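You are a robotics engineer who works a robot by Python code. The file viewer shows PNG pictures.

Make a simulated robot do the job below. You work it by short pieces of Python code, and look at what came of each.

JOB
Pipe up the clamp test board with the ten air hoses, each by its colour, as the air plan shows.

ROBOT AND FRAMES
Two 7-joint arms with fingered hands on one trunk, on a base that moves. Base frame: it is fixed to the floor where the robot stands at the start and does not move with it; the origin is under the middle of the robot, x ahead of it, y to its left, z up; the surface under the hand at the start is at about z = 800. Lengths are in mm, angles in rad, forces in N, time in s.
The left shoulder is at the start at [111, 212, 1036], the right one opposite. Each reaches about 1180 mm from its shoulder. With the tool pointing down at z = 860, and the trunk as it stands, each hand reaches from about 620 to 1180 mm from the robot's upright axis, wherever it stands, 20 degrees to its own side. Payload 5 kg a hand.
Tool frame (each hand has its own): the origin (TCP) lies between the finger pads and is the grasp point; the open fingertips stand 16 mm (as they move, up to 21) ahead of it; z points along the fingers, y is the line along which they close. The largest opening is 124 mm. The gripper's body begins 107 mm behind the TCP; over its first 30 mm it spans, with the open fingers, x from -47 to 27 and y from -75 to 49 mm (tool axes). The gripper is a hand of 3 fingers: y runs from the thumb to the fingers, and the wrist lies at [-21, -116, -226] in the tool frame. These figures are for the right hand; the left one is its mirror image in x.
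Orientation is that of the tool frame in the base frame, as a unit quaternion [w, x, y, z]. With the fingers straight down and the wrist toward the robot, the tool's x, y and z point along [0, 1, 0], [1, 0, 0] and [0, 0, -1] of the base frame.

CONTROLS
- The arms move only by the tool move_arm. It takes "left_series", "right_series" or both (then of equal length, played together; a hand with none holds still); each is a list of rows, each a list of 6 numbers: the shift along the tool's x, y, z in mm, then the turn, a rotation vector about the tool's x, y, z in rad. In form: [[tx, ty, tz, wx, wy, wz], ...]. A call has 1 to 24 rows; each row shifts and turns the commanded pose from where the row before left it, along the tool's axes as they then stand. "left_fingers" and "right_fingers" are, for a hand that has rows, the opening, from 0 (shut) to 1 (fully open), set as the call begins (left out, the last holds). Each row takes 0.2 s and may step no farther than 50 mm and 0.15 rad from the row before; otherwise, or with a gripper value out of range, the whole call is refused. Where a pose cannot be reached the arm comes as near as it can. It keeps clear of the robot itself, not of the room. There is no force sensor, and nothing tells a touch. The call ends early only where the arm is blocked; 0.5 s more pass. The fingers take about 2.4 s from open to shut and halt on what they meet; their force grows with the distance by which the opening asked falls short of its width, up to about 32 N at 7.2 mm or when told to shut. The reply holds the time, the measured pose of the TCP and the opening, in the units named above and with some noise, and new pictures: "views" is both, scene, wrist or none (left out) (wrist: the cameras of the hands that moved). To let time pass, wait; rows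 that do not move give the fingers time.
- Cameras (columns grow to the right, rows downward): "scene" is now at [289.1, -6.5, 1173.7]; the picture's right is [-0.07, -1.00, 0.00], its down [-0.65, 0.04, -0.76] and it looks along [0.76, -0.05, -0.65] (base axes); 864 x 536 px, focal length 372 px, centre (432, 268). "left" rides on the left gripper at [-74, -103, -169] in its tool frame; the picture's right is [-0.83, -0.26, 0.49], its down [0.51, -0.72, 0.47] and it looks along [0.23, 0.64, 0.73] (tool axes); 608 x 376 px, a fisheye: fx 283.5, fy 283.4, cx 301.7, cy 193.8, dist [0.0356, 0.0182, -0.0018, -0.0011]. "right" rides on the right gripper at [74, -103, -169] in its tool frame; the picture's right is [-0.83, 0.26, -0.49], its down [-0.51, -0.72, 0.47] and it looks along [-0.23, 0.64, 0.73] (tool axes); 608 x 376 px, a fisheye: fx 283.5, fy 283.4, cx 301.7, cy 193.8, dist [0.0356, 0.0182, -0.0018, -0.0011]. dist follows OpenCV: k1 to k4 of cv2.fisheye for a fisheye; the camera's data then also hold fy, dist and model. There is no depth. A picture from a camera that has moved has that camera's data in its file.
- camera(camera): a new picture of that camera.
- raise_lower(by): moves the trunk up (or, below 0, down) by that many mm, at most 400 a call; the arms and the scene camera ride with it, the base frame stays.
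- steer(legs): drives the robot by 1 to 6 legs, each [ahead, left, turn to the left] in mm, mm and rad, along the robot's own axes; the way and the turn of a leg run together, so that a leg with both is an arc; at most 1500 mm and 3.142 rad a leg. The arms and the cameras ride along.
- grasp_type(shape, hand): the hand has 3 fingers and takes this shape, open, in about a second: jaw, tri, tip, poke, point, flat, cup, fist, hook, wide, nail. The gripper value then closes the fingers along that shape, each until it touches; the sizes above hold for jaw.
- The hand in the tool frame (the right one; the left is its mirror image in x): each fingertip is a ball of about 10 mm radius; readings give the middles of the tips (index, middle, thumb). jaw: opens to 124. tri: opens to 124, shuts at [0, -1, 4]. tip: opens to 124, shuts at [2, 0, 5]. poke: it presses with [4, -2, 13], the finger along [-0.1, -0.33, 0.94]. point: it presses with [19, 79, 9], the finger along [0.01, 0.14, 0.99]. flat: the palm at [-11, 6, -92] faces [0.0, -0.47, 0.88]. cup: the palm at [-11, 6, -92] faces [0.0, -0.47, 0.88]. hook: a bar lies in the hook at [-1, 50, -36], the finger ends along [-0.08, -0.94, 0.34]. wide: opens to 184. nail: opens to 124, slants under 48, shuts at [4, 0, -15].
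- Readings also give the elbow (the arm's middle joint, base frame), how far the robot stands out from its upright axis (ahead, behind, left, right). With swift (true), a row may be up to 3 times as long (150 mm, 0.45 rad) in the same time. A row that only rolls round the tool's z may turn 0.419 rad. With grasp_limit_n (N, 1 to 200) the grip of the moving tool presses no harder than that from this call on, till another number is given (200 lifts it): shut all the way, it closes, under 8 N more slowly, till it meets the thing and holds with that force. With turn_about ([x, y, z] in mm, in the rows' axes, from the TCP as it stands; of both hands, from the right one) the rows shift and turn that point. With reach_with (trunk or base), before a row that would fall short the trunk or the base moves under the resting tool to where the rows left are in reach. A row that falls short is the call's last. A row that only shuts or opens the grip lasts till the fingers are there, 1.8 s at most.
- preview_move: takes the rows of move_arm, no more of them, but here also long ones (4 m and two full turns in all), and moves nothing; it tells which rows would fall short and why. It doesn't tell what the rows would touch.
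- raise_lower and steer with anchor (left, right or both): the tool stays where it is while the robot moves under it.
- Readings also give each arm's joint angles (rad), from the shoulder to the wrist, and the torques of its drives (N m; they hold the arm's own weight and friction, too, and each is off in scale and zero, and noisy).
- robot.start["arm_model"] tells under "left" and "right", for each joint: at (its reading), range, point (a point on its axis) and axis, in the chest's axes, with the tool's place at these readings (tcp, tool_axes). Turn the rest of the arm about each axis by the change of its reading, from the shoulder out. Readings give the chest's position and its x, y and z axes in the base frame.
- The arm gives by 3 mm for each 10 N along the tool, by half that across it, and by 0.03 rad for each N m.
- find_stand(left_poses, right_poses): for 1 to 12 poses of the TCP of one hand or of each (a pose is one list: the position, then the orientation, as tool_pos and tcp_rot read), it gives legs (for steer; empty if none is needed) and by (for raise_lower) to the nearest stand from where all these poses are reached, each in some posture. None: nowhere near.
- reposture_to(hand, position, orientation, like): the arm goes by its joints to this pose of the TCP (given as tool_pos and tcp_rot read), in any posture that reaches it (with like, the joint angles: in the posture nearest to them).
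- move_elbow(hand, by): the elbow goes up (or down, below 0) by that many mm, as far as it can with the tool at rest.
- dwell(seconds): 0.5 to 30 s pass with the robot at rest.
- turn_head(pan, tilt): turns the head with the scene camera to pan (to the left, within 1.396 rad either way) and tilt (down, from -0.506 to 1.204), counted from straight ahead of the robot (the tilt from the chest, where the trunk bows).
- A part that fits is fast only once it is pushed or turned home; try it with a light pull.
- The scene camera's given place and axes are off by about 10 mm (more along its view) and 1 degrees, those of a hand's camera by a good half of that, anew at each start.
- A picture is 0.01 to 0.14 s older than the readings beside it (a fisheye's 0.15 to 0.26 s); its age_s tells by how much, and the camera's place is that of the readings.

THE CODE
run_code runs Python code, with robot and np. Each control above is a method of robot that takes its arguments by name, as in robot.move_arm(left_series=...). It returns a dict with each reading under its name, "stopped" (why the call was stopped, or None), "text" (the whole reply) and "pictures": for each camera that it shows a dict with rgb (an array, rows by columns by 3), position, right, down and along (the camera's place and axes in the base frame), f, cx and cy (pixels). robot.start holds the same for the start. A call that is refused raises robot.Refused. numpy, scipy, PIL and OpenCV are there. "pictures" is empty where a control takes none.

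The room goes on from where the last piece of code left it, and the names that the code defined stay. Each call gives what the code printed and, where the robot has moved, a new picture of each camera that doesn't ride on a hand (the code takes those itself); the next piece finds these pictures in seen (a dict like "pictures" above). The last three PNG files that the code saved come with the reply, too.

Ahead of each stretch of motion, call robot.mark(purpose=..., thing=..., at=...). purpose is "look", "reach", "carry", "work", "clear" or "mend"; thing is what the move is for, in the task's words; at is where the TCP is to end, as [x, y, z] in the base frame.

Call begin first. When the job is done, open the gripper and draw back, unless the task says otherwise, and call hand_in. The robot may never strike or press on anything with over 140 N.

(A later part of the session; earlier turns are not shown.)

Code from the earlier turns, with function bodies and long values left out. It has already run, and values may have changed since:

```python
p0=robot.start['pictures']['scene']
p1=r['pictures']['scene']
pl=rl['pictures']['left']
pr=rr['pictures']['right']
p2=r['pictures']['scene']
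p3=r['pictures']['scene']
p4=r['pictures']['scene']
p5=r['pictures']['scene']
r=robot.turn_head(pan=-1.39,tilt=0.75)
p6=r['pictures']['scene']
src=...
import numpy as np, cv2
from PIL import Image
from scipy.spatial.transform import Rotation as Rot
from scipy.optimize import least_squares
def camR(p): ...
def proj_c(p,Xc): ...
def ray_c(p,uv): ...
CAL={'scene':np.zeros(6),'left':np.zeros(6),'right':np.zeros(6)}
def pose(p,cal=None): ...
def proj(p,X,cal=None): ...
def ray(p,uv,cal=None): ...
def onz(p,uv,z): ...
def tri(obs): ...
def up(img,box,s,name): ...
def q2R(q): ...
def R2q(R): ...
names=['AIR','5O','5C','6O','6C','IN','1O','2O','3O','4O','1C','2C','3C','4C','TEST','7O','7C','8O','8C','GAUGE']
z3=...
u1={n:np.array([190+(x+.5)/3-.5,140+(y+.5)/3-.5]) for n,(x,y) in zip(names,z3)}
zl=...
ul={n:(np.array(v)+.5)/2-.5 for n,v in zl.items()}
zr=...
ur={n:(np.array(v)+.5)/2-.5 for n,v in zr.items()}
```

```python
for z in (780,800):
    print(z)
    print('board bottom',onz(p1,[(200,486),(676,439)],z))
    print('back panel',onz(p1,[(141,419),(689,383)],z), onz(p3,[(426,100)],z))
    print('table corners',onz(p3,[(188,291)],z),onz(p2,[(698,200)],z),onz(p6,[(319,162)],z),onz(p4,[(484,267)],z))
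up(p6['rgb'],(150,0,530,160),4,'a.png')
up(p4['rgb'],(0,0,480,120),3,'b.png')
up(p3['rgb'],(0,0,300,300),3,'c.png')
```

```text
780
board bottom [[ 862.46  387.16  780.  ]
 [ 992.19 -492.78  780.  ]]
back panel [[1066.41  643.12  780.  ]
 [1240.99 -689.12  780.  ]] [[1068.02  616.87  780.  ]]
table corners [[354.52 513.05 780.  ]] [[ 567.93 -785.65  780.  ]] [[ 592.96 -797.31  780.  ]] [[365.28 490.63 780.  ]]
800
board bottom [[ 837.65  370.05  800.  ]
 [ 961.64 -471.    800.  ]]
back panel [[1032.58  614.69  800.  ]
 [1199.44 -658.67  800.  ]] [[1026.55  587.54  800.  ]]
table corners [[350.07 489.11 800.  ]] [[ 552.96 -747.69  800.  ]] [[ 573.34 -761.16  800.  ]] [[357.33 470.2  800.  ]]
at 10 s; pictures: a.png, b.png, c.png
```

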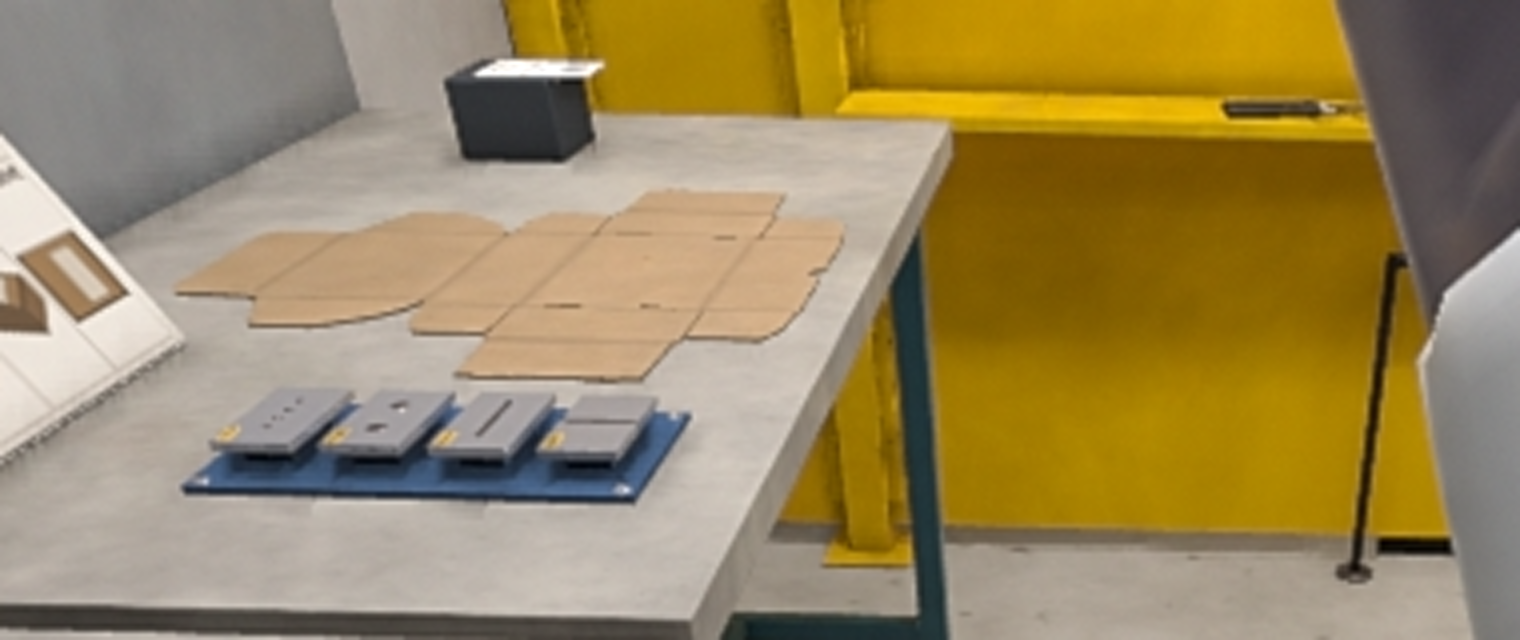

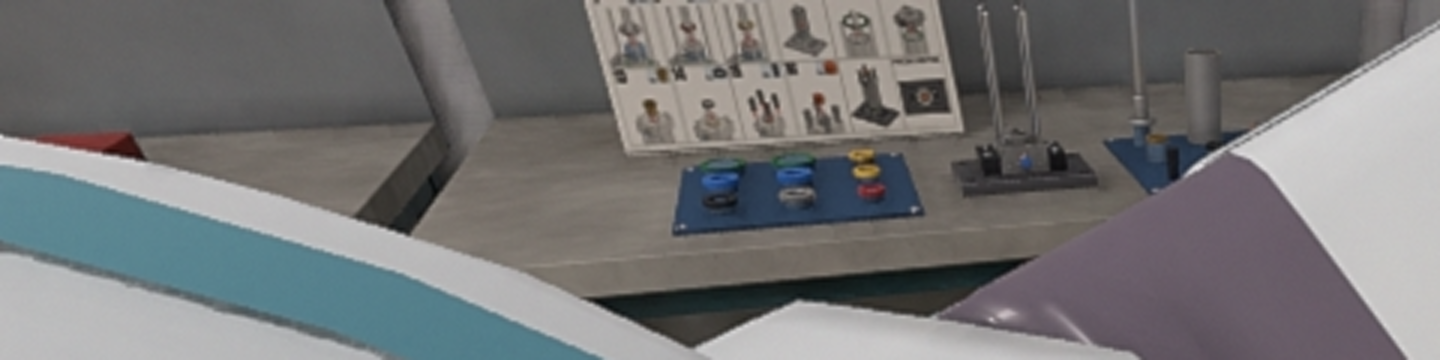

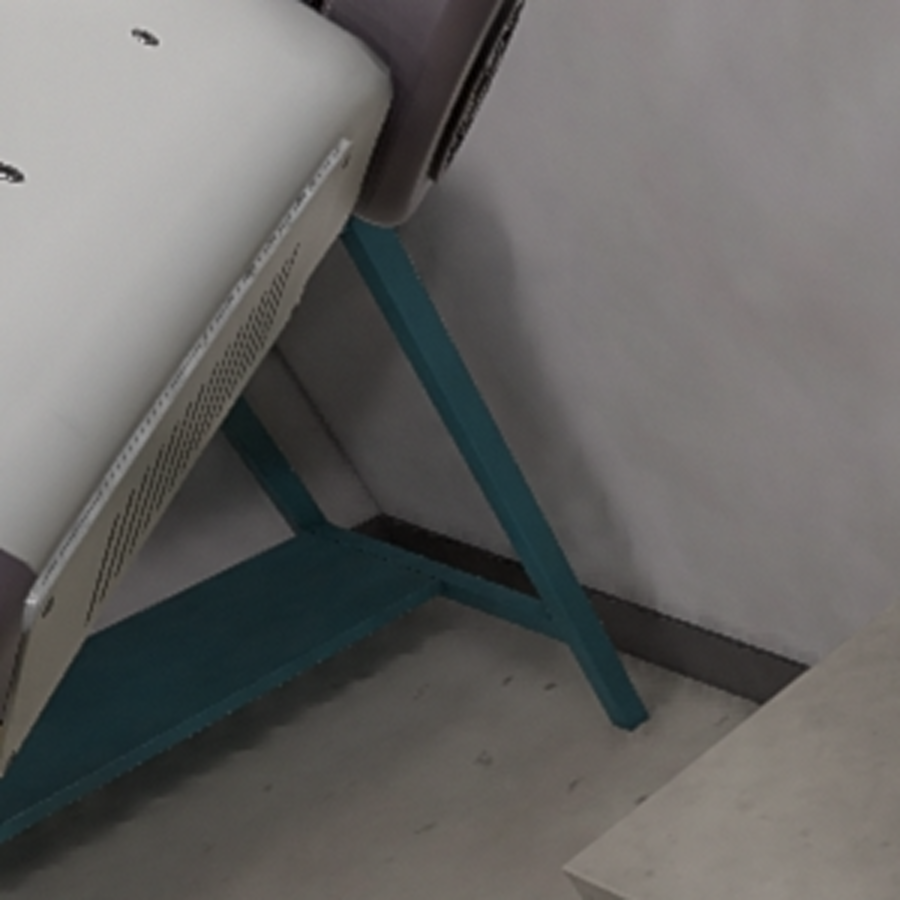

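```python
def crop(img,c,w,h,s):
    x0=int(c[0]-w//2); y0=int(c[1]-h//2)
    pad=cv2.copyMakeBorder(img,200,200,200,200,cv2.BORDER_CONSTANT)
    return cv2.resize(pad[y0+200:y0+200+h,x0+200:x0+200+w],None,fx=s,fy=s,interpolation=cv2.INTER_CUBIC)
a=np.hstack([crop(p2['rgb'],(205,420),100,80,8),crop(p2['rgb'],(110,450),100,80,8)])
b=np.hstack([crop(p6['rgb'],(165,368),100,80,8),crop(p6['rgb'],(110,305),100,80,8)])
Image.fromarray(np.vstack([a,b])).save('a.png')
a=np.hstack([crop(p0['rgb'],(530,287),100,80,6),crop(p0['rgb'],(560,360),100,80,6),crop(p0['rgb'],(735,265),100,80,6)])
b=np.hstack([crop(p0['rgb'],(340,285),100,80,6),crop(p0['rgb'],(425,355),100,80,6),crop(p6['rgb'],(80,440),100,80,6)])
Image.fromarray(np.vstack([a,b])).save('b.png')
```

```text
at 10 s; pictures: a.png, b.png
```

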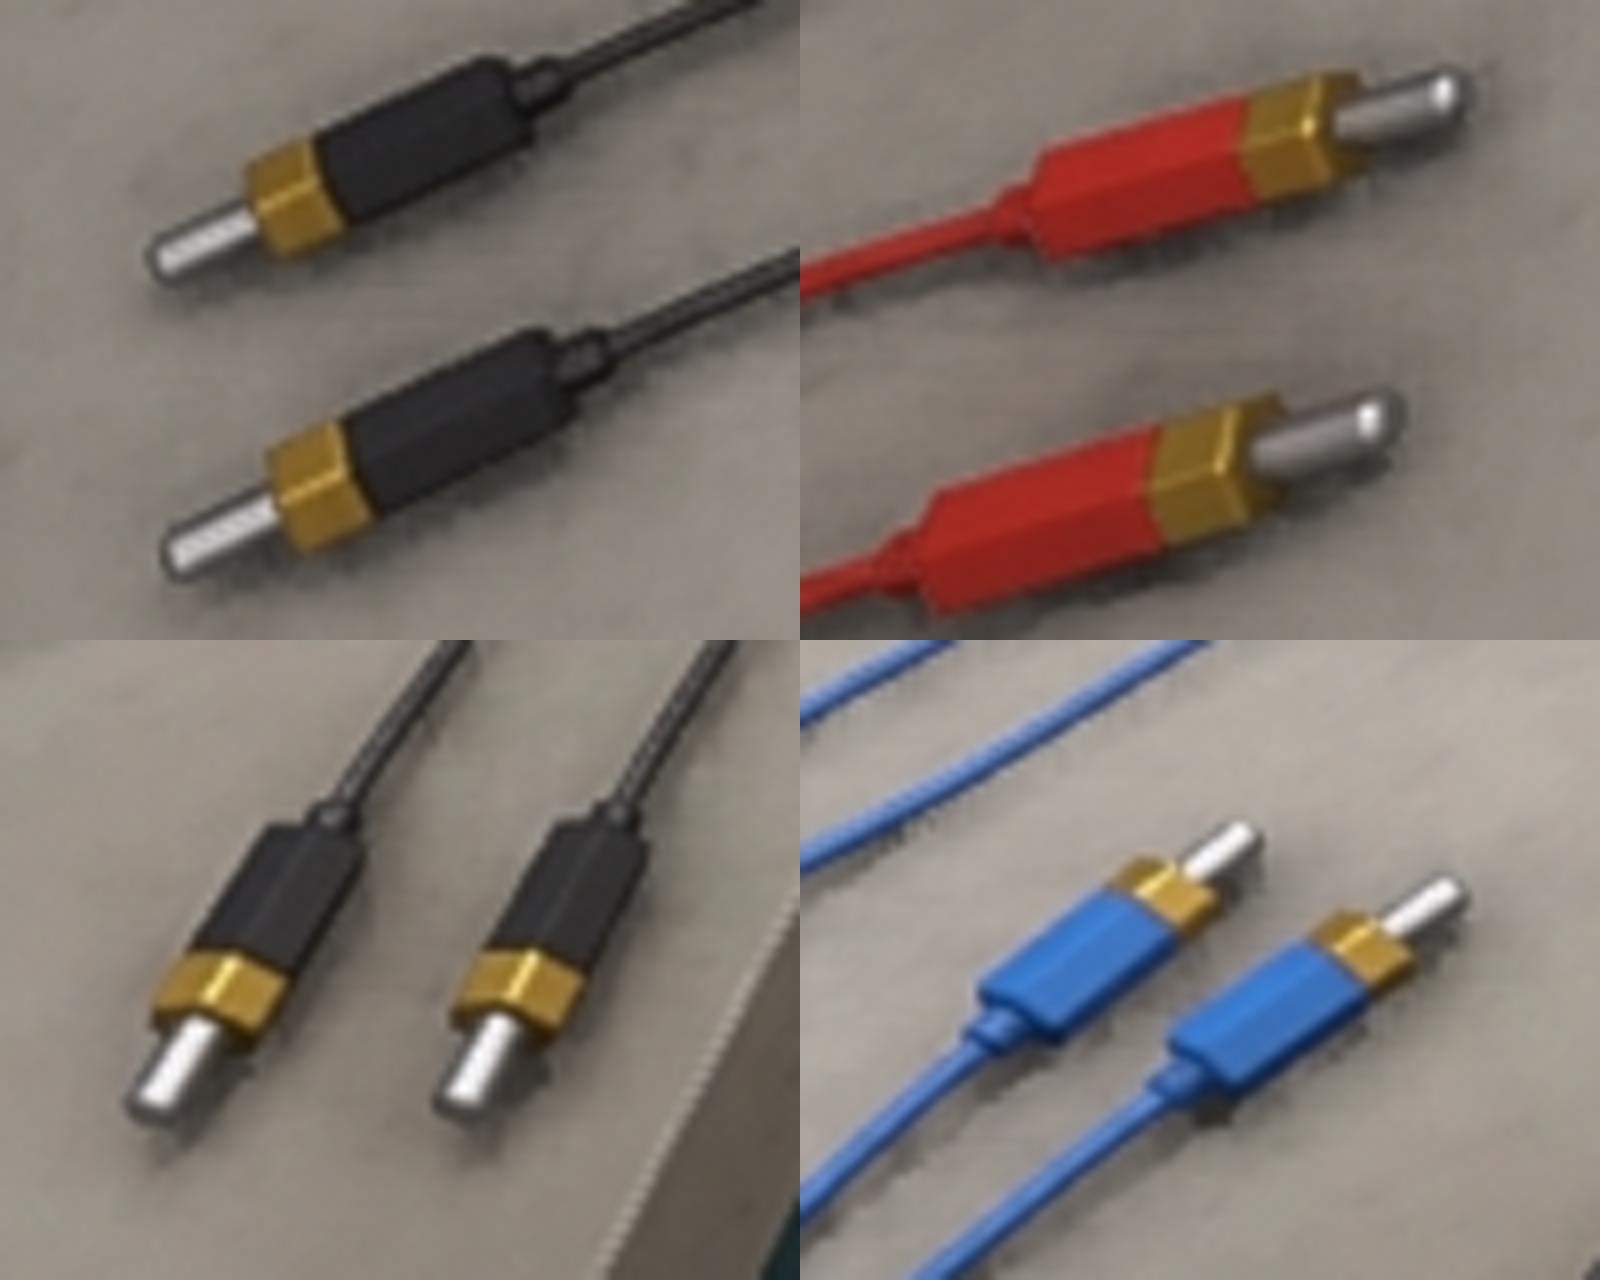

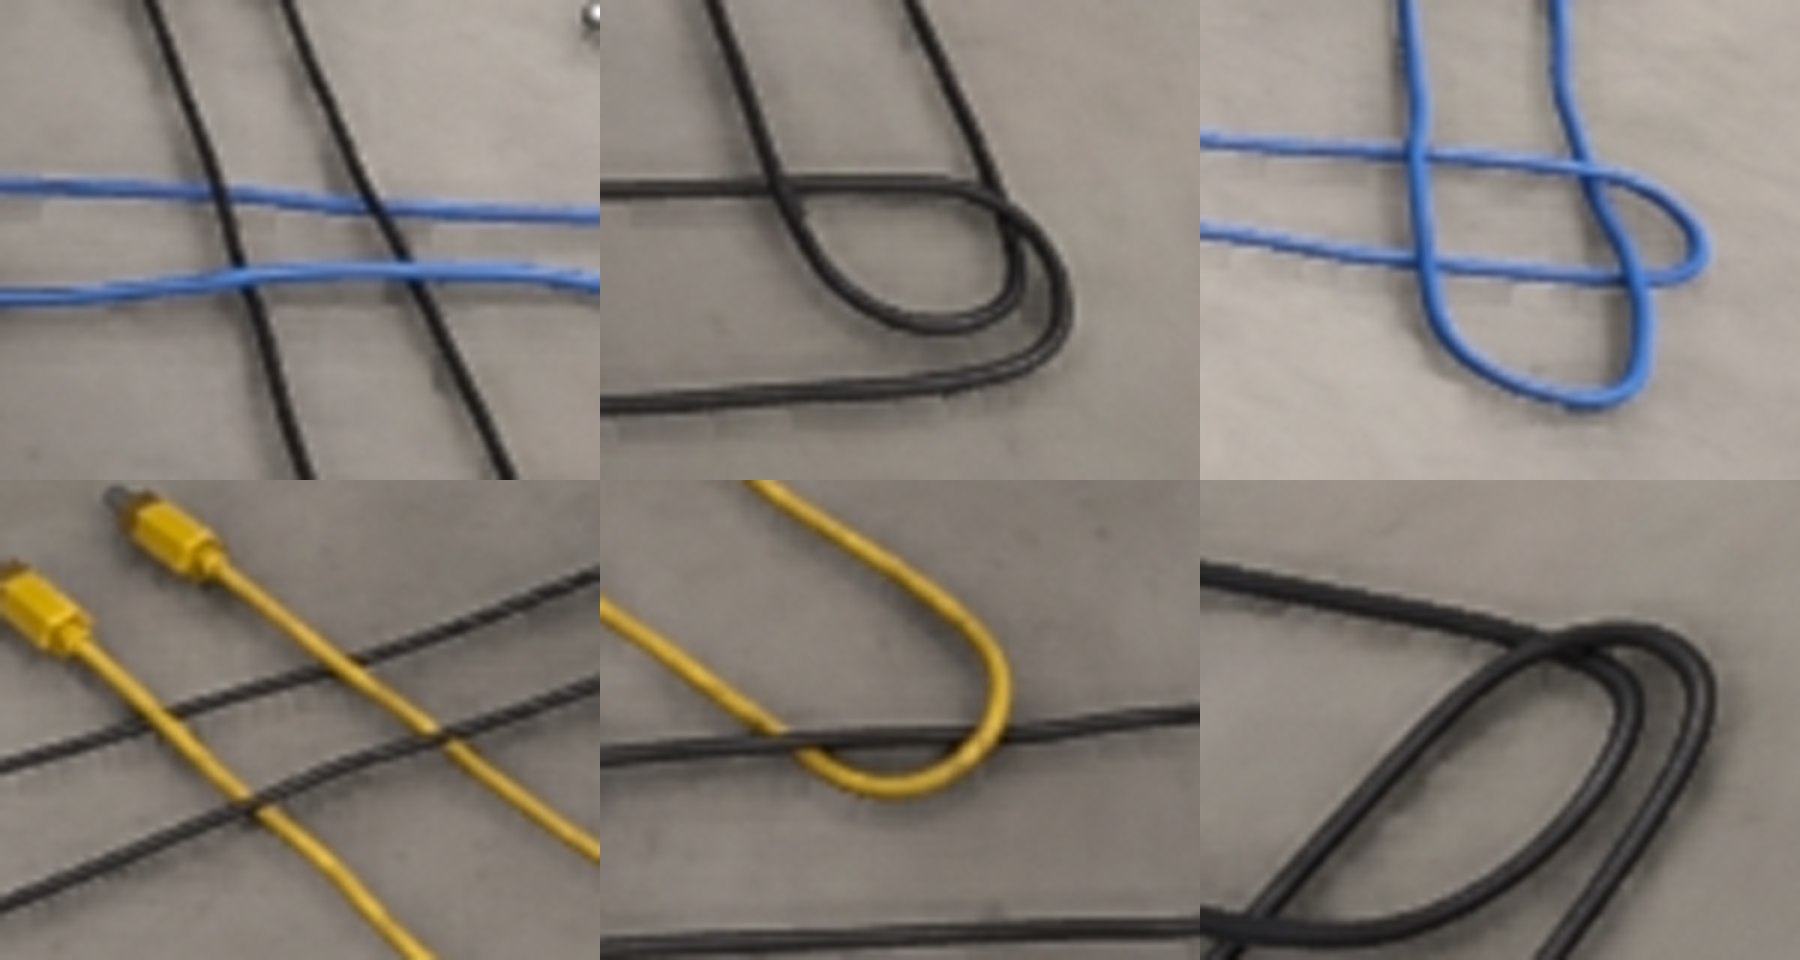

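```python
a=np.hstack([crop(p2['rgb'],(100,200),90,80,8),crop(p2['rgb'],(235,170),90,80,8)])
b=np.hstack([crop(p3['rgb'],(745,180),90,80,8),crop(pl['rgb'],(420,130),90,80,8)])
Image.fromarray(np.vstack([a,b])).save('a.png')
a=np.hstack([crop(p1['rgb'],(200,260),200,240,4),crop(p1['rgb'],(690,180),200,240,4)])
Image.fromarray(a).save('b.png')
```

```text
at 10 s; pictures: a.png, b.png
```

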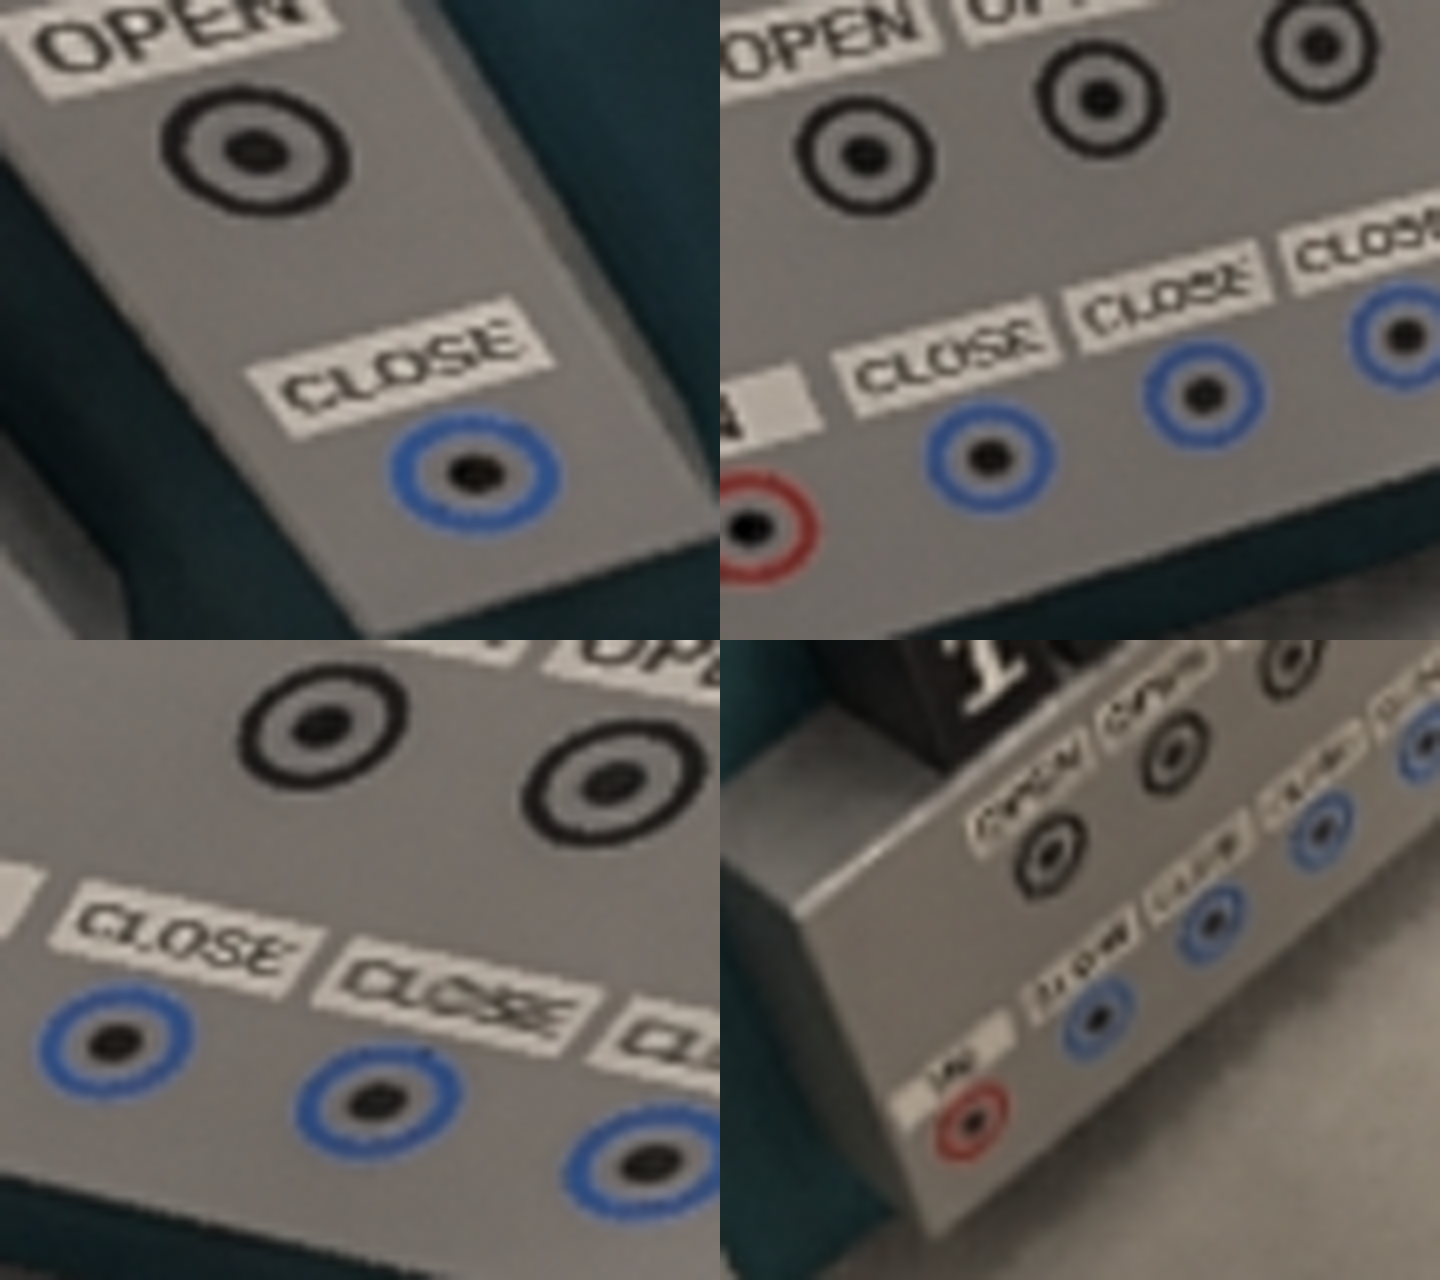

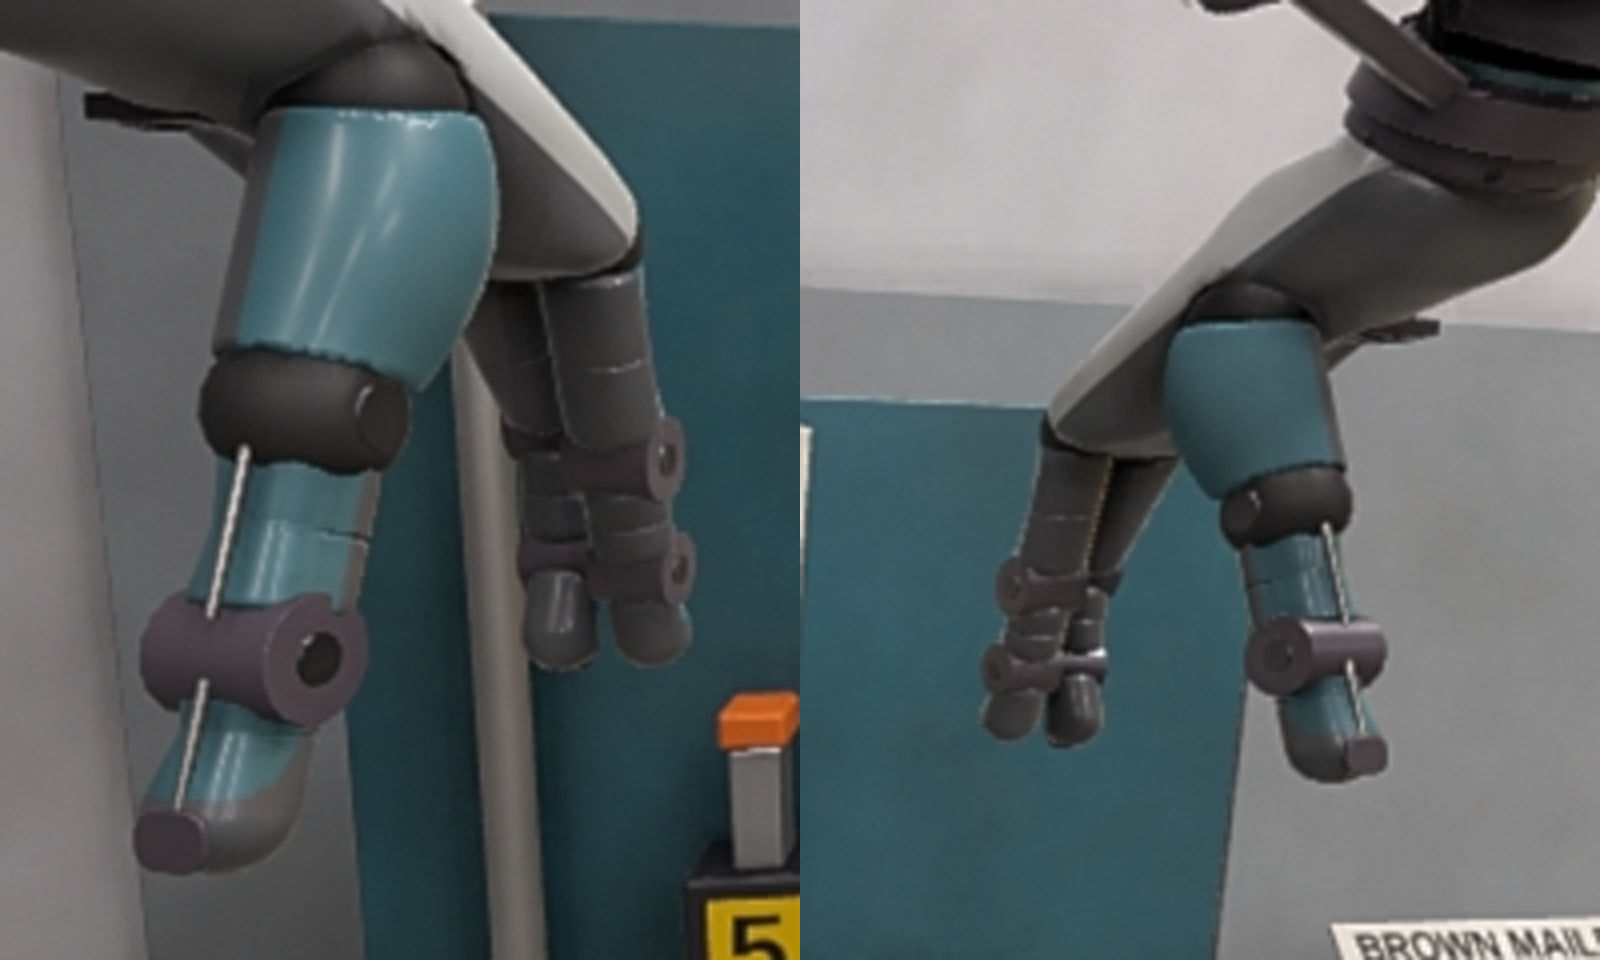

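```python
src2 = r'''
names=['AIR','5O','5C','6O','6C','IN','1O','2O','3O','4O','1C','2C','3C','4C','TEST','7O','7C','8O','8C','GAUGE']
def rectify(p,X,e1,e2,half1,half2,res=0.25,cal=None):
    a=np.arange(-half1,half1+1e-6,res); b=np.arange(-half2,half2+1e-6,res)
    A,B=np.meshgrid(a,b)
    P=X+A.reshape(-1,1)*e1+B.reshape(-1,1)*e2
    uv=proj(p,P,cal).astype(np.float32)
    return cv2.remap(p['rgb'],uv[:,0].reshape(A.shape),uv[:,1].reshape(A.shape),cv2.INTER_CUBIC,borderValue=(0,0,0))
def ring_T(res=0.25,rad=13):
    a=np.arange(-rad,rad+1e-6,res); A,B=np.meshgrid(a,a); r=np.hypot(A,B)
    T=(((r>7.3)&(r<11))|(r<3.9)).astype(np.float32)
    return cv2.GaussianBlur(T,(0,0),0.8/res),(r<=rad).astype(np.float32)
RT,RM=ring_T()
def find_ring(p,X,yaw,search=8,uv0=None):
    e1=np.array([np.sin(yaw),-np.cos(yaw),0]); e2=np.array([0,0,-1.]); n=np.array([np.cos(yaw),np.sin(yaw),0])
    if uv0 is not None:
        o,d=ray(p,uv0); X=o+d[0]*((X-o)@n)/(d[0]@n)
    uv=proj(p,X)[0]; H,W=p['rgb'].shape[:2]
    o,R=pose(p)
    if (X-o)@R[:,2]<30 or not(8<uv[0]<W-8 and 8<uv[1]<H-8): return None,0
    im=rectify(p,X,e1,e2,13+search,13+search).astype(np.float32)
    face=np.median(im.reshape(-1,3),axis=0)
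    c=len(im)//2; yy,xx=np.mgrid[:len(im),:len(im)]
    D=np.linalg.norm(im-face,axis=2).astype(np.float32)
    D=np.minimum(D,np.percentile(D,85))
    S=cv2.matchTemplate(D,RT,cv2.TM_CCOEFF_NORMED,mask=RM); S=np.nan_to_num(S)
    j,i=np.unravel_index(np.argmax(S),S.shape)
    if min(i,j)==0 or max(i,j)==len(S)-1: return None,0
    di=0.5*(S[j,i-1]-S[j,i+1])/(S[j,i-1]-2*S[j,i]+S[j,i+1]); dj=0.5*(S[j-1,i]-S[j+1,i])/(S[j-1,i]-2*S[j,i]+S[j+1,i])
    Y=X+e1*((i+di)*0.25-search)+e2*((j+dj)*0.25-search)
    return proj(p,Y)[0],float(S[j,i])
'''
open('lib2.py','w').write(src2); exec(src2)
yaw0=np.radians(9.9)
P={}
for n in names:
    P[n]=tri([(p1,u1[n]),(pl,ul[n])]+([(pr,ur[n])] if n in ur else []))
nb=np.array([np.cos(yaw0),np.sin(yaw0),0])
# place on common plane along the p1 ray
Ps={}
for n in names:
    o,d=ray(p1,u1[n]); Ps[n]=o+d[0]*((P['2C']-o)@nb)/(d[0]@nb)
OBS=[]
for p,us,tag in ((p1,u1,'p1'),(pl,ul,'pl'),(pr,ur,'pr'),(p0,None,'p0'),(p2,None,'p2'),(p3,None,'p3')):
    out=[]
    for n in names:
        if us is not None and n not in us: continue
        uv,s=find_ring(p,Ps[n],yaw0,search=4 if us else 12,uv0=None if us is None else us[n])
        out.append((n,round(s,2)))
        if uv is not None and s>0.6: OBS.append((p,n,uv,s))
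    print(tag,out)
```

```text
p1 [('AIR', 0.92), ('5O', 0.9), ('5C', 0.91), ('6O', 0.9), ('6C', 0.91), ('IN', 0.91), ('1O', 0.91), ('2O', 0.9), ('3O', 0.87), ('4O', 0.88), ('1C', 0.89), ('2C', 0.9), ('3C', 0.88), ('4C', 0.9), ('TEST', 0.87), ('7O', 0.9), ('7C', 0.86), ('8O', 0.88), ('8C', 0.89), ('GAUGE', 0.89)]
pl [('AIR', 0.83), ('5O', 0.91), ('5C', 0.67), ('6O', 0.93), ('6C', 0.71), ('IN', 0.79), ('1O', 0.91), ('2O', 0.9), ('3O', 0.9), ('4O', 0.86), ('1C', 0.61), ('2C', 0.72), ('3C', 0.72), ('4C', 0.72), ('TEST', 0.45), ('7O', 0.81), ('7C', 0.62), ('8O', 0.78), ('8C', 0.67), ('GAUGE', 0.57)]
pr [('6O', 0.64), ('6C', 0), ('IN', 0.44), ('1O', 0.7), ('2O', 0.68), ('3O', 0), ('4O', 0), ('1C', 0), ('2C', 0.38), ('3C', 0.38), ('4C', 0.42), ('TEST', 0), ('7O', 0.65), ('7C', 0.36), ('8O', 0.58), ('8C', 0.39), ('GAUGE', 0.1)]
p0 [('AIR', 0.9), ('5O', 0.88), ('5C', 0.76), ('6O', 0.86), ('6C', 0.74), ('IN', 0.83), ('1O', 0.78), ('2O', 0.77), ('3O', 0.77), ('4O', 0.79), ('1C', 0.91), ('2C', 0.91), ('3C', 0.9), ('4C', 0.88), ('TEST', 0.86), ('7O', 0.82), ('7C', 0.7), ('8O', 0.82), ('8C', 0.68), ('GAUGE', 0.86)]
p2 [('AIR', 0), ('5O', 0), ('5C', 0), ('6O', 0.13), ('6C', 0), ('IN', 0.16), ('1O', 0.13), ('2O', 0.14), ('3O', 0.14), ('4O', 0.13), ('1C', 0.15), ('2C', 0.15), ('3C', 0.14), ('4C', 0.13), ('TEST', 0.16), ('7O', 0.14), ('7C', 0.13), ('8O', 0.14), ('8C', 0.15), ('GAUGE', 0.2)]
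p3 [('AIR', 0), ('5O', 0), ('5C', 0.21), ('6O', 0), ('6C', 0.18), ('IN', 0.11), ('1O', 0), ('2O', 0.13), ('3O', 0.13), ('4O', 0.13), ('1C', 0.13), ('2C', 0.13), ('3C', 0), ('4C', 0.12), ('TEST', 0), ('7O', 0), ('7C', 0), ('8O', 0), ('8C', 0), ('GAUGE', 0)]
at 10 s; pictures: none, as the robot has not moved
```

```python
seed2={'6O':(86.5,178.6),'6C':(114,218.7),'5C':(33,243),'IN':(193,195.5),'1O':(208,149),'2O':(237,142),'3O':(264.5,135),'4O':(290,129),'1C':(223,187),'2C':(250,179),'3C':(275,172),'4C':(299,165),'TEST':(322,158),'7O':(368.5,110),'7C':(372,143.5),'8O':(409,100.5),'8C':(410,132.5),'GAUGE':(447,121.5)}
seed3={'AIR':(497.5,141),'5O':(564,116.5),'5C':(554,154),'6O':(625.5,128),'6C':(610,166.5),'IN':(681,182.5),'1O':(740,150.5),'2O':(776.5,157.5),'3O':(814.5,164.5),'1C':(714,190),'2C':(747,197),'3C':(781,205),'4C':(817,213)}
for p,us in ((p2,seed2),(p3,seed3)):
    for n in us:
        uv,s=find_ring(p,Ps[n],yaw0,search=4,uv0=us[n])
        if uv is not None and s>0.6: OBS.append((p,n,uv,s))
        else: print('miss',n,s)
for n in ur:
    if not any(o[0] is pr and o[1]==n for o in OBS): OBS.append((pr,n,ur[n],0.4))
cols=['AIR','5','6','IN','1','2','3','4','TEST','7','8','GAUGE']
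def colof(n): return n if n in cols else n[0]
def ports_from(b):
    # b: x,y,z,yaw, rowgap, s(12), d(12)
    n_=np.array([np.cos(b[3]),np.sin(b[3]),0]); t=np.array([-np.sin(b[3]),np.cos(b[3]),0])
    out={}
    for n in names:
        i=cols.index(colof(n)); o=(len(n)==2 and n[1]=='O')
        out[n]=b[:3]+t*b[5+i]+n_*b[17+i]+np.array([0,0,b[4] if o else 0])
    return out
t0=np.array([-np.sin(yaw0),np.cos(yaw0),0])
b0=np.r_[Ps['2C'],yaw0,62,[ (Ps[c if c in names else c+'C']-Ps['2C'])@t0 for c in cols],np.zeros(12)]
def res(x):
    b=x[:29]; cal={'scene':x[29:35],'left':x[35:41],'right':x[41:47]}
    Pp=ports_from(b); r=[]
    for p,n,uv,s in OBS:
        r+=list((proj(p,Pp[n],cal[p['name']])[0]-uv)/(0.2 if s>0.6 else 0.7))
    r+=[b[5+5]/0.01]+list(b[17:]/np.array([5,5,5,.01,.01,.01,.01,.01,.01,5,5,5]))
    r+=list(cal['scene']/np.array([6,6,10,.012,.012,.012]))+list(cal['left']/np.array([4,4,6,.007,.007,.007]))+list(cal['right']/np.array([4,4,6,.007,.007,.007]))
    return np.array(r)
sol=least_squares(res,np.r_[b0,np.zeros(18)],loss='soft_l1',x_scale='jac')
x=sol.x; print(x[:5],np.degrees(x[3])); print(x[5:17]); print(x[17:29]); 
for k in range(3): print(x[29+6*k:32+6*k],np.degrees(x[32+6*k:35+6*k]))
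Pp=ports_from(x[:29]); cal={'scene':x[29:35],'left':x[35:41],'right':x[41:47]}
for p,tag in ((p0,'p0'),(p1,'p1'),(p2,'p2'),(p3,'p3'),(pl,'pl'),(pr,'pr')):
    e=np.array([proj(q,Pp[n],cal[q['name']])[0]-uv for q,n,uv,s in OBS if q is p]); print(tag,len(e),e.mean(0),e.std(0))
C=np.linalg.inv(sol.jac.T@sol.jac); print(np.sqrt(np.diag(C))[:5])
```

```text
[882.19 -57.22 875.03   0.16  59.95] 9.299967745195703
[ 357.99  264.96  179.96   81.99   39.98    0.    -39.97  -79.99 -122.1  -219.81 -304.78 -398.16]
[ 0.36  0.31  0.2   0.   -0.   -0.    0.    0.   -0.   -0.29 -0.27 -0.33]
[  1.11 -11.39  11.4 ] [ 0.28  0.47 -0.72]
[-0.28  4.71  4.53] [0.   0.12 0.28]
[-0.3   0.73  5.4 ] [-0.25 -0.1   0.52]
p0 20 [0.03 0.02] [0.03 0.03]
p1 20 [-0.  0.] [0.03 0.03]
p2 18 [-0.01 -0.02] [0.04 0.02]
p3 13 [-0.01 -0.01] [0.01 0.03]
pl 18 [0. 0.] [0.05 0.04]
pr 17 [-0.18  0.18] [0.67 0.41]
[5.35 0.53 2.74 0.   0.47]
at 10 s; pictures: none, as the robot has not moved
```

```python
S_={'AIR':378,'5':285,'6':200,'IN':102,'1':60,'2':20,'3':-20,'4':-60,'TEST':-102,'7':-200,'8':-285,'GAUGE':-378}
def ports(b):
    t=np.array([-np.sin(b[3]),np.cos(b[3]),0])
    return {n:b[:3]+t*S_[colof(n)]+np.array([0,0,60. if (len(n)==2 and n[1]=='O') else 0]) for n in names}
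def res(x):
    cal={'scene':x[4:10],'left':x[10:16],'right':x[16:22]}
    Pp=ports(x[:4]); r=[]
    for p,n,uv,s in OBS:
        r+=list((proj(p,Pp[n],cal[p['name']])[0]-uv)/(0.15 if s>0.6 else 0.9))
    r+=list(cal['scene']/np.array([6,6,10,.012,.012,.012]))+list(cal['left']/np.array([4,4,6,.007,.007,.007]))+list(cal['right']/np.array([4,4,6,.007,.007,.007]))
    return np.array(r)
sol=least_squares(res,np.r_[885,-77,875,x[3],x[29:47]],loss='soft_l1',x_scale='jac'); x=sol.x
B=x[:4].copy(); CAL['scene']=x[4:10]; CAL['left']=x[10:16]; CAL['right']=x[16:22]
print(B,np.degrees(B[3]),np.sqrt(np.diag(np.linalg.inv(sol.jac.T@sol.jac)))[:4]); print(CAL)
# table height from plug tips seen in scene and left camera
for uv0,uvl in (((309,362.5),(899/2,640/2)),((297,395),(914/2,686/2)),((332,366),(932/2,626/2)),((327,398),(954/2,671/2)),((420,251),(912/2,376/2)),((431,266),(948/2,394/2))):
    print(tri([(p0,uv0),(pl,uvl)]))
def topview(p,z,x0=400,x1=1000,y0=-800,y1=520,res=0.8):
    X=np.array([(x0+x1)/2,(y0+y1)/2,z])
    return rectify(p,X,np.array([0,-1.,0]),np.array([-1.,0,0]),(y1-y0)/2,(x1-x0)/2,res)
tv=topview(p0,807).copy()
for yy in range(-800,521,100):
    c=int((520-yy)/0.8); cv2.line(tv,(c,0),(c,12),(255,255,0),1); cv2.putText(tv,str(yy),(c-15,26),0,0.45,(255,255,0),1)
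for xx in range(400,1001,100):
    c=int((1000-xx)/0.8); cv2.line(tv,(0,c),(12,c),(255,255,0),1); cv2.putText(tv,str(xx),(14,c+5),0,0.45,(255,255,0),1)
Image.fromarray(tv).save('a.png')
```

```text
[885.59 -76.95 874.94   0.16] 9.248899835748992 [0.13 0.22 0.23 0.  ]
{'scene': array([  1.11, -11.41,  11.42,   0.  ,   0.01,  -0.01]), 'left': array([-0.48,  4.91,  4.75,  0.  ,  0.  ,  0.  ]), 'right': array([-0.41,  0.34,  4.76, -0.  , -0.  ,  0.01])}
[569.   111.32 810.81]
[529.22 117.09 808.85]
[565.44  83.43 808.22]
[524.25  83.79 808.8 ]
[777.45 -25.26 806.32]
[740.28 -41.7  806.23]
at 10 s; pictures: a.png
```

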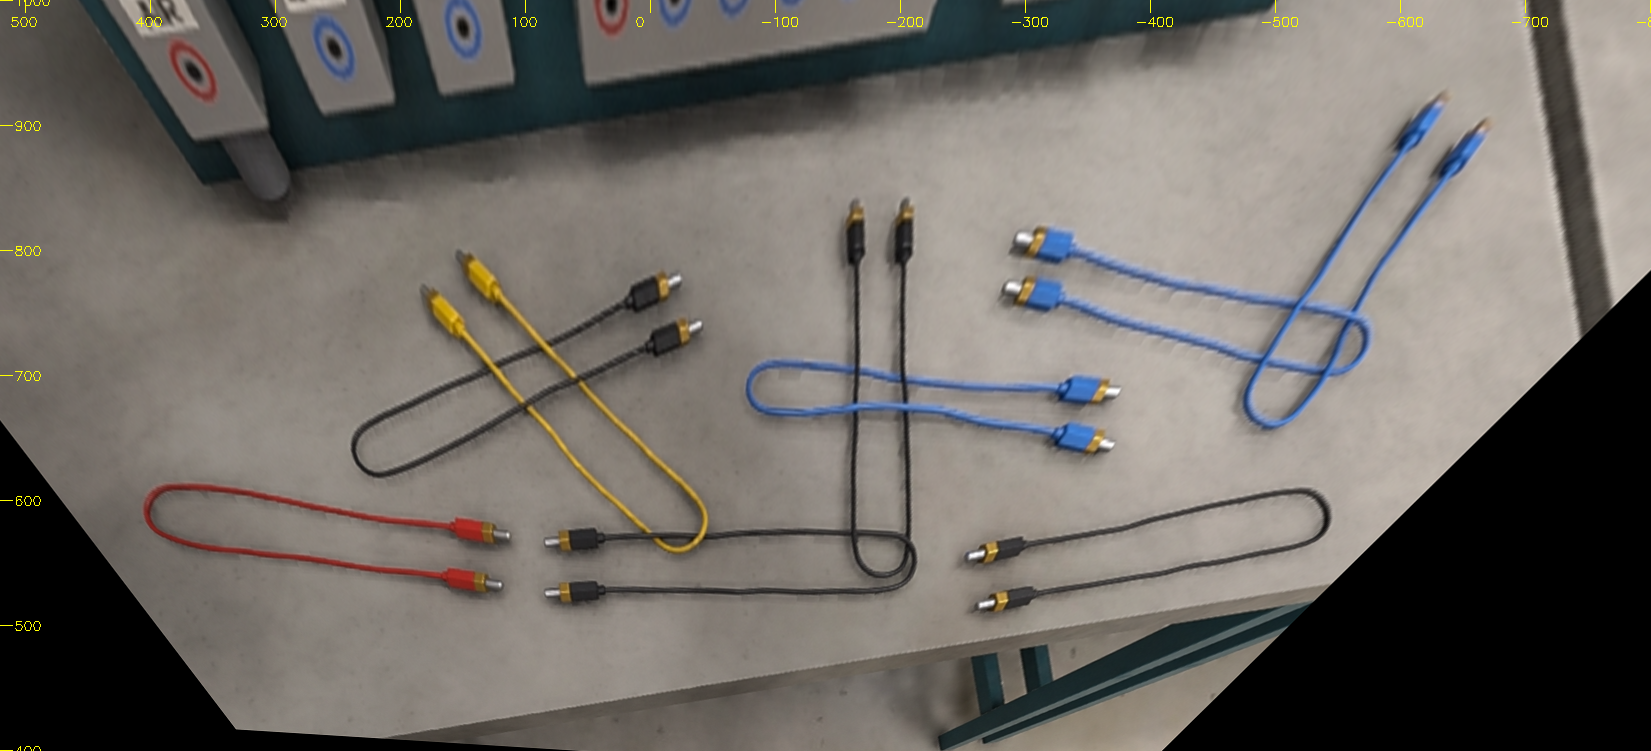

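```python
src3 = r'''
AM=robot.start['arm_model']
def chest(r): 
    R=np.array(r['chest axes']).T; u,s,vt=np.linalg.svd(R); return np.array(r['chest position'],float),u@vt
def _rot(a,t):
    K=np.array([[0,-a[2],a[1]],[a[2],0,-a[0]],[-a[1],a[0],0]]); return np.eye(3)+np.sin(t)*K+(1-np.cos(t))*K@K
_M={h:(np.array(AM[h]['at']),np.array(AM[h]['point']),np.array([np.array(a)/np.linalg.norm(a) for a in AM[h]['axis']]),np.array(AM[h]['tcp']),np.array(AM[h]['tool_axes']).T,np.array(AM[h]['range'])) for h in AM}
def fk(h,q,ch):
    at,pt,ax,tcp,ta,rg=_M[h]
    R=ch[1].copy(); t=ch[0].copy(); pts=[]; axs=[]
    for i in range(7):
        pts.append(R@pt[i]+t); axs.append(R@ax[i])
        Ri=_rot(ax[i],q[i]-at[i]); t=t+R@(pt[i]-Ri@pt[i]); R=R@Ri
    return R@tcp+t,R@ta,np.array(pts),np.array(axs)
def ik(h,X,R,q0,ch,iters=60,center=0.0):
    rg=_M[h][5]; q=np.array(q0,float); lo=rg[:,0]+0.02; hi=rg[:,1]-0.02; mid=rg.mean(1); hw=(rg[:,1]-rg[:,0])/2
    for it in range(iters):
        x,Rr,pts,axs=fk(h,q,ch)
        e=np.r_[(X-x)/300,Rot.from_matrix(R@Rr.T).as_rotvec()]
        J=np.vstack([np.cross(axs,x-pts).T/300,axs.T])
        act=np.ones(7)
        for k in range(3):
            Ja=J*act; Ji=Ja.T@np.linalg.inv(Ja@Ja.T+1e-3*np.eye(6)); dq=Ji@e
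            if center and it<iters-8:
                g=-center*((q-mid)/hw)**5; dq+=(np.diag(act)-Ji@Ja)@g
            bad=((q<=lo)&(dq<0))|((q>=hi)&(dq>0))
            if not bad.any(): break
            act[bad]=0
        m=np.abs(dq).max()
        if m>0.3: dq*=0.3/m
        q=np.clip(q+dq,lo,hi)
        if np.abs(e).max()<1e-4 and (not center or m<2e-3): break
    x,Rr,pts,axs=fk(h,q,ch)
    return q,np.linalg.norm(X-x),np.linalg.norm(Rot.from_matrix(R@Rr.T).as_rotvec()),pts
def margin(h,q):
    rg=_M[h][5]; return np.minimum(q-rg[:,0],rg[:,1]-q).min()
def gripR(h,head,tilt,top=True,roll=0.):
    # tool orientation that holds a plug pointing along heading; hand leans back over the hose by tilt
    a=np.array([np.cos(head),np.sin(head),0]); dn=np.array([0,0,-1.])
    z=np.cos(tilt)*dn+np.sin(tilt)*a; f=np.cos(tilt)*a-np.sin(tilt)*dn
    s=(1 if h=='right' else -1)*(1 if top else -1)
    xx=s*f; yy=np.cross(z,xx)
    return _rot(a,roll)@np.c_[xx,yy,z]
'''
open('lib3.py','w').write(src3); exec(src3)
ch0=chest(robot.start)
for h in ('left','right'):
    print(fk(h,robot.start[h+'_joint angles'],ch0)[:3])
robot.mark(purpose="reach", thing="air hose plug", at=[629.9,184.3,1157.0])
r=robot.grasp_type(shape='tip',hand='left'); r=robot.grasp_type(shape='tip',hand='right')
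print(r['text'])
r=robot.turn_head(pan=0.0,tilt=0.3); p7=r['pictures']['scene']; p7['name']='scene'
a=np.hstack([crop(p7['rgb'],(200,200),200,240,4),crop(p7['rgb'],(690,130),200,240,4)])
Image.fromarray(a).save('b.png')
```

```text
(array([ 628.5 ,  183.63, 1155.08]), array([[-0.,  1., -0.],
       [ 1.,  0.,  0.],
       [ 0., -0., -1.]]), array([[ 109.32,  127.7 , 1034.9 ],
       [ 109.32,  211.5 , 1034.9 ],
       [ 205.95,  316.89, 1047.68],
       [ 448.04,  544.25, 1103.44],
       [ 488.66,  445.34, 1202.6 ],
       [ 513.  ,  204.83, 1380.78],
       [ 546.01,  204.87, 1336.75]]))
(array([ 797.73, -327.38, 1212.8 ]), array([[-0.,  1.,  0.],
       [ 1.,  0., -0.],
       [-0.,  0., -1.]]), array([[ 109.32, -128.2 , 1034.9 ],
       [ 109.32, -211.9 , 1034.9 ],
       [ 154.74, -313.91, 1125.08],
       [ 291.27, -533.73, 1340.62],
       [ 423.15, -492.4 , 1387.12],
       [ 681.84, -348.65, 1438.3 ],
       [ 714.95, -348.64, 1394.38]]))
time: 11.7
left_tool_pos: [629.9, 184.3, 1157.0]
left_tcp_rot: [0.0, 0.707, 0.707, 0.0]
left_opening: 118.8
left_shape: tip
left_fingertips: [[-1.1, 66.9, 3.9], [12.2, -4.2, -56.9], [-0.4, -72.3, 2.2]]
left_joint angles: [2.377, 0.824, -0.852, 2.072, 1.407, -2.011, 1.086]
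left_joint torques: [32.67, -0.58, 15.43, -7.34, -0.81, 0.73, 0.44]
left_elbow: [447.9, 542.2, 1104.2]
right_tool_pos: [799.5, -327.8, 1214.3]
right_tcp_rot: [0.0, 0.707, 0.707, 0.0]
right_opening: 118.6
right_shape: tip
right_fingertips: [[1.7, 67.1, 4.3], [-13.7, -4.0, -54.5], [-0.7, -71.1, 1.7]]
right_joint angles: [0.208, 2.351, 0.805, 1.531, 1.932, -1.176, 0.543]
right_joint torques: [31.42, 17.2, 11.92, -9.3, -0.27, 1.07, 0.01]
right_elbow: [291.5, -533.1, 1339.9]
trunk travel left (down, up): [-225.0, 338.0]
robot x, y, heading: [-1.2, -1.1, -0.004]
stands out: [879.0, 302.0, 637.0, 629.0]
chest position: [93.6, -0.2, 1047.4]
chest axes: [[0.7808, 0.0, -0.6248], [0.0, 1.0, 0.0], [0.6248, 0.0, 0.7808]]
head pan, tilt: [-1.391, 0.75]
at 14 s; pictures: scene, b.png
```

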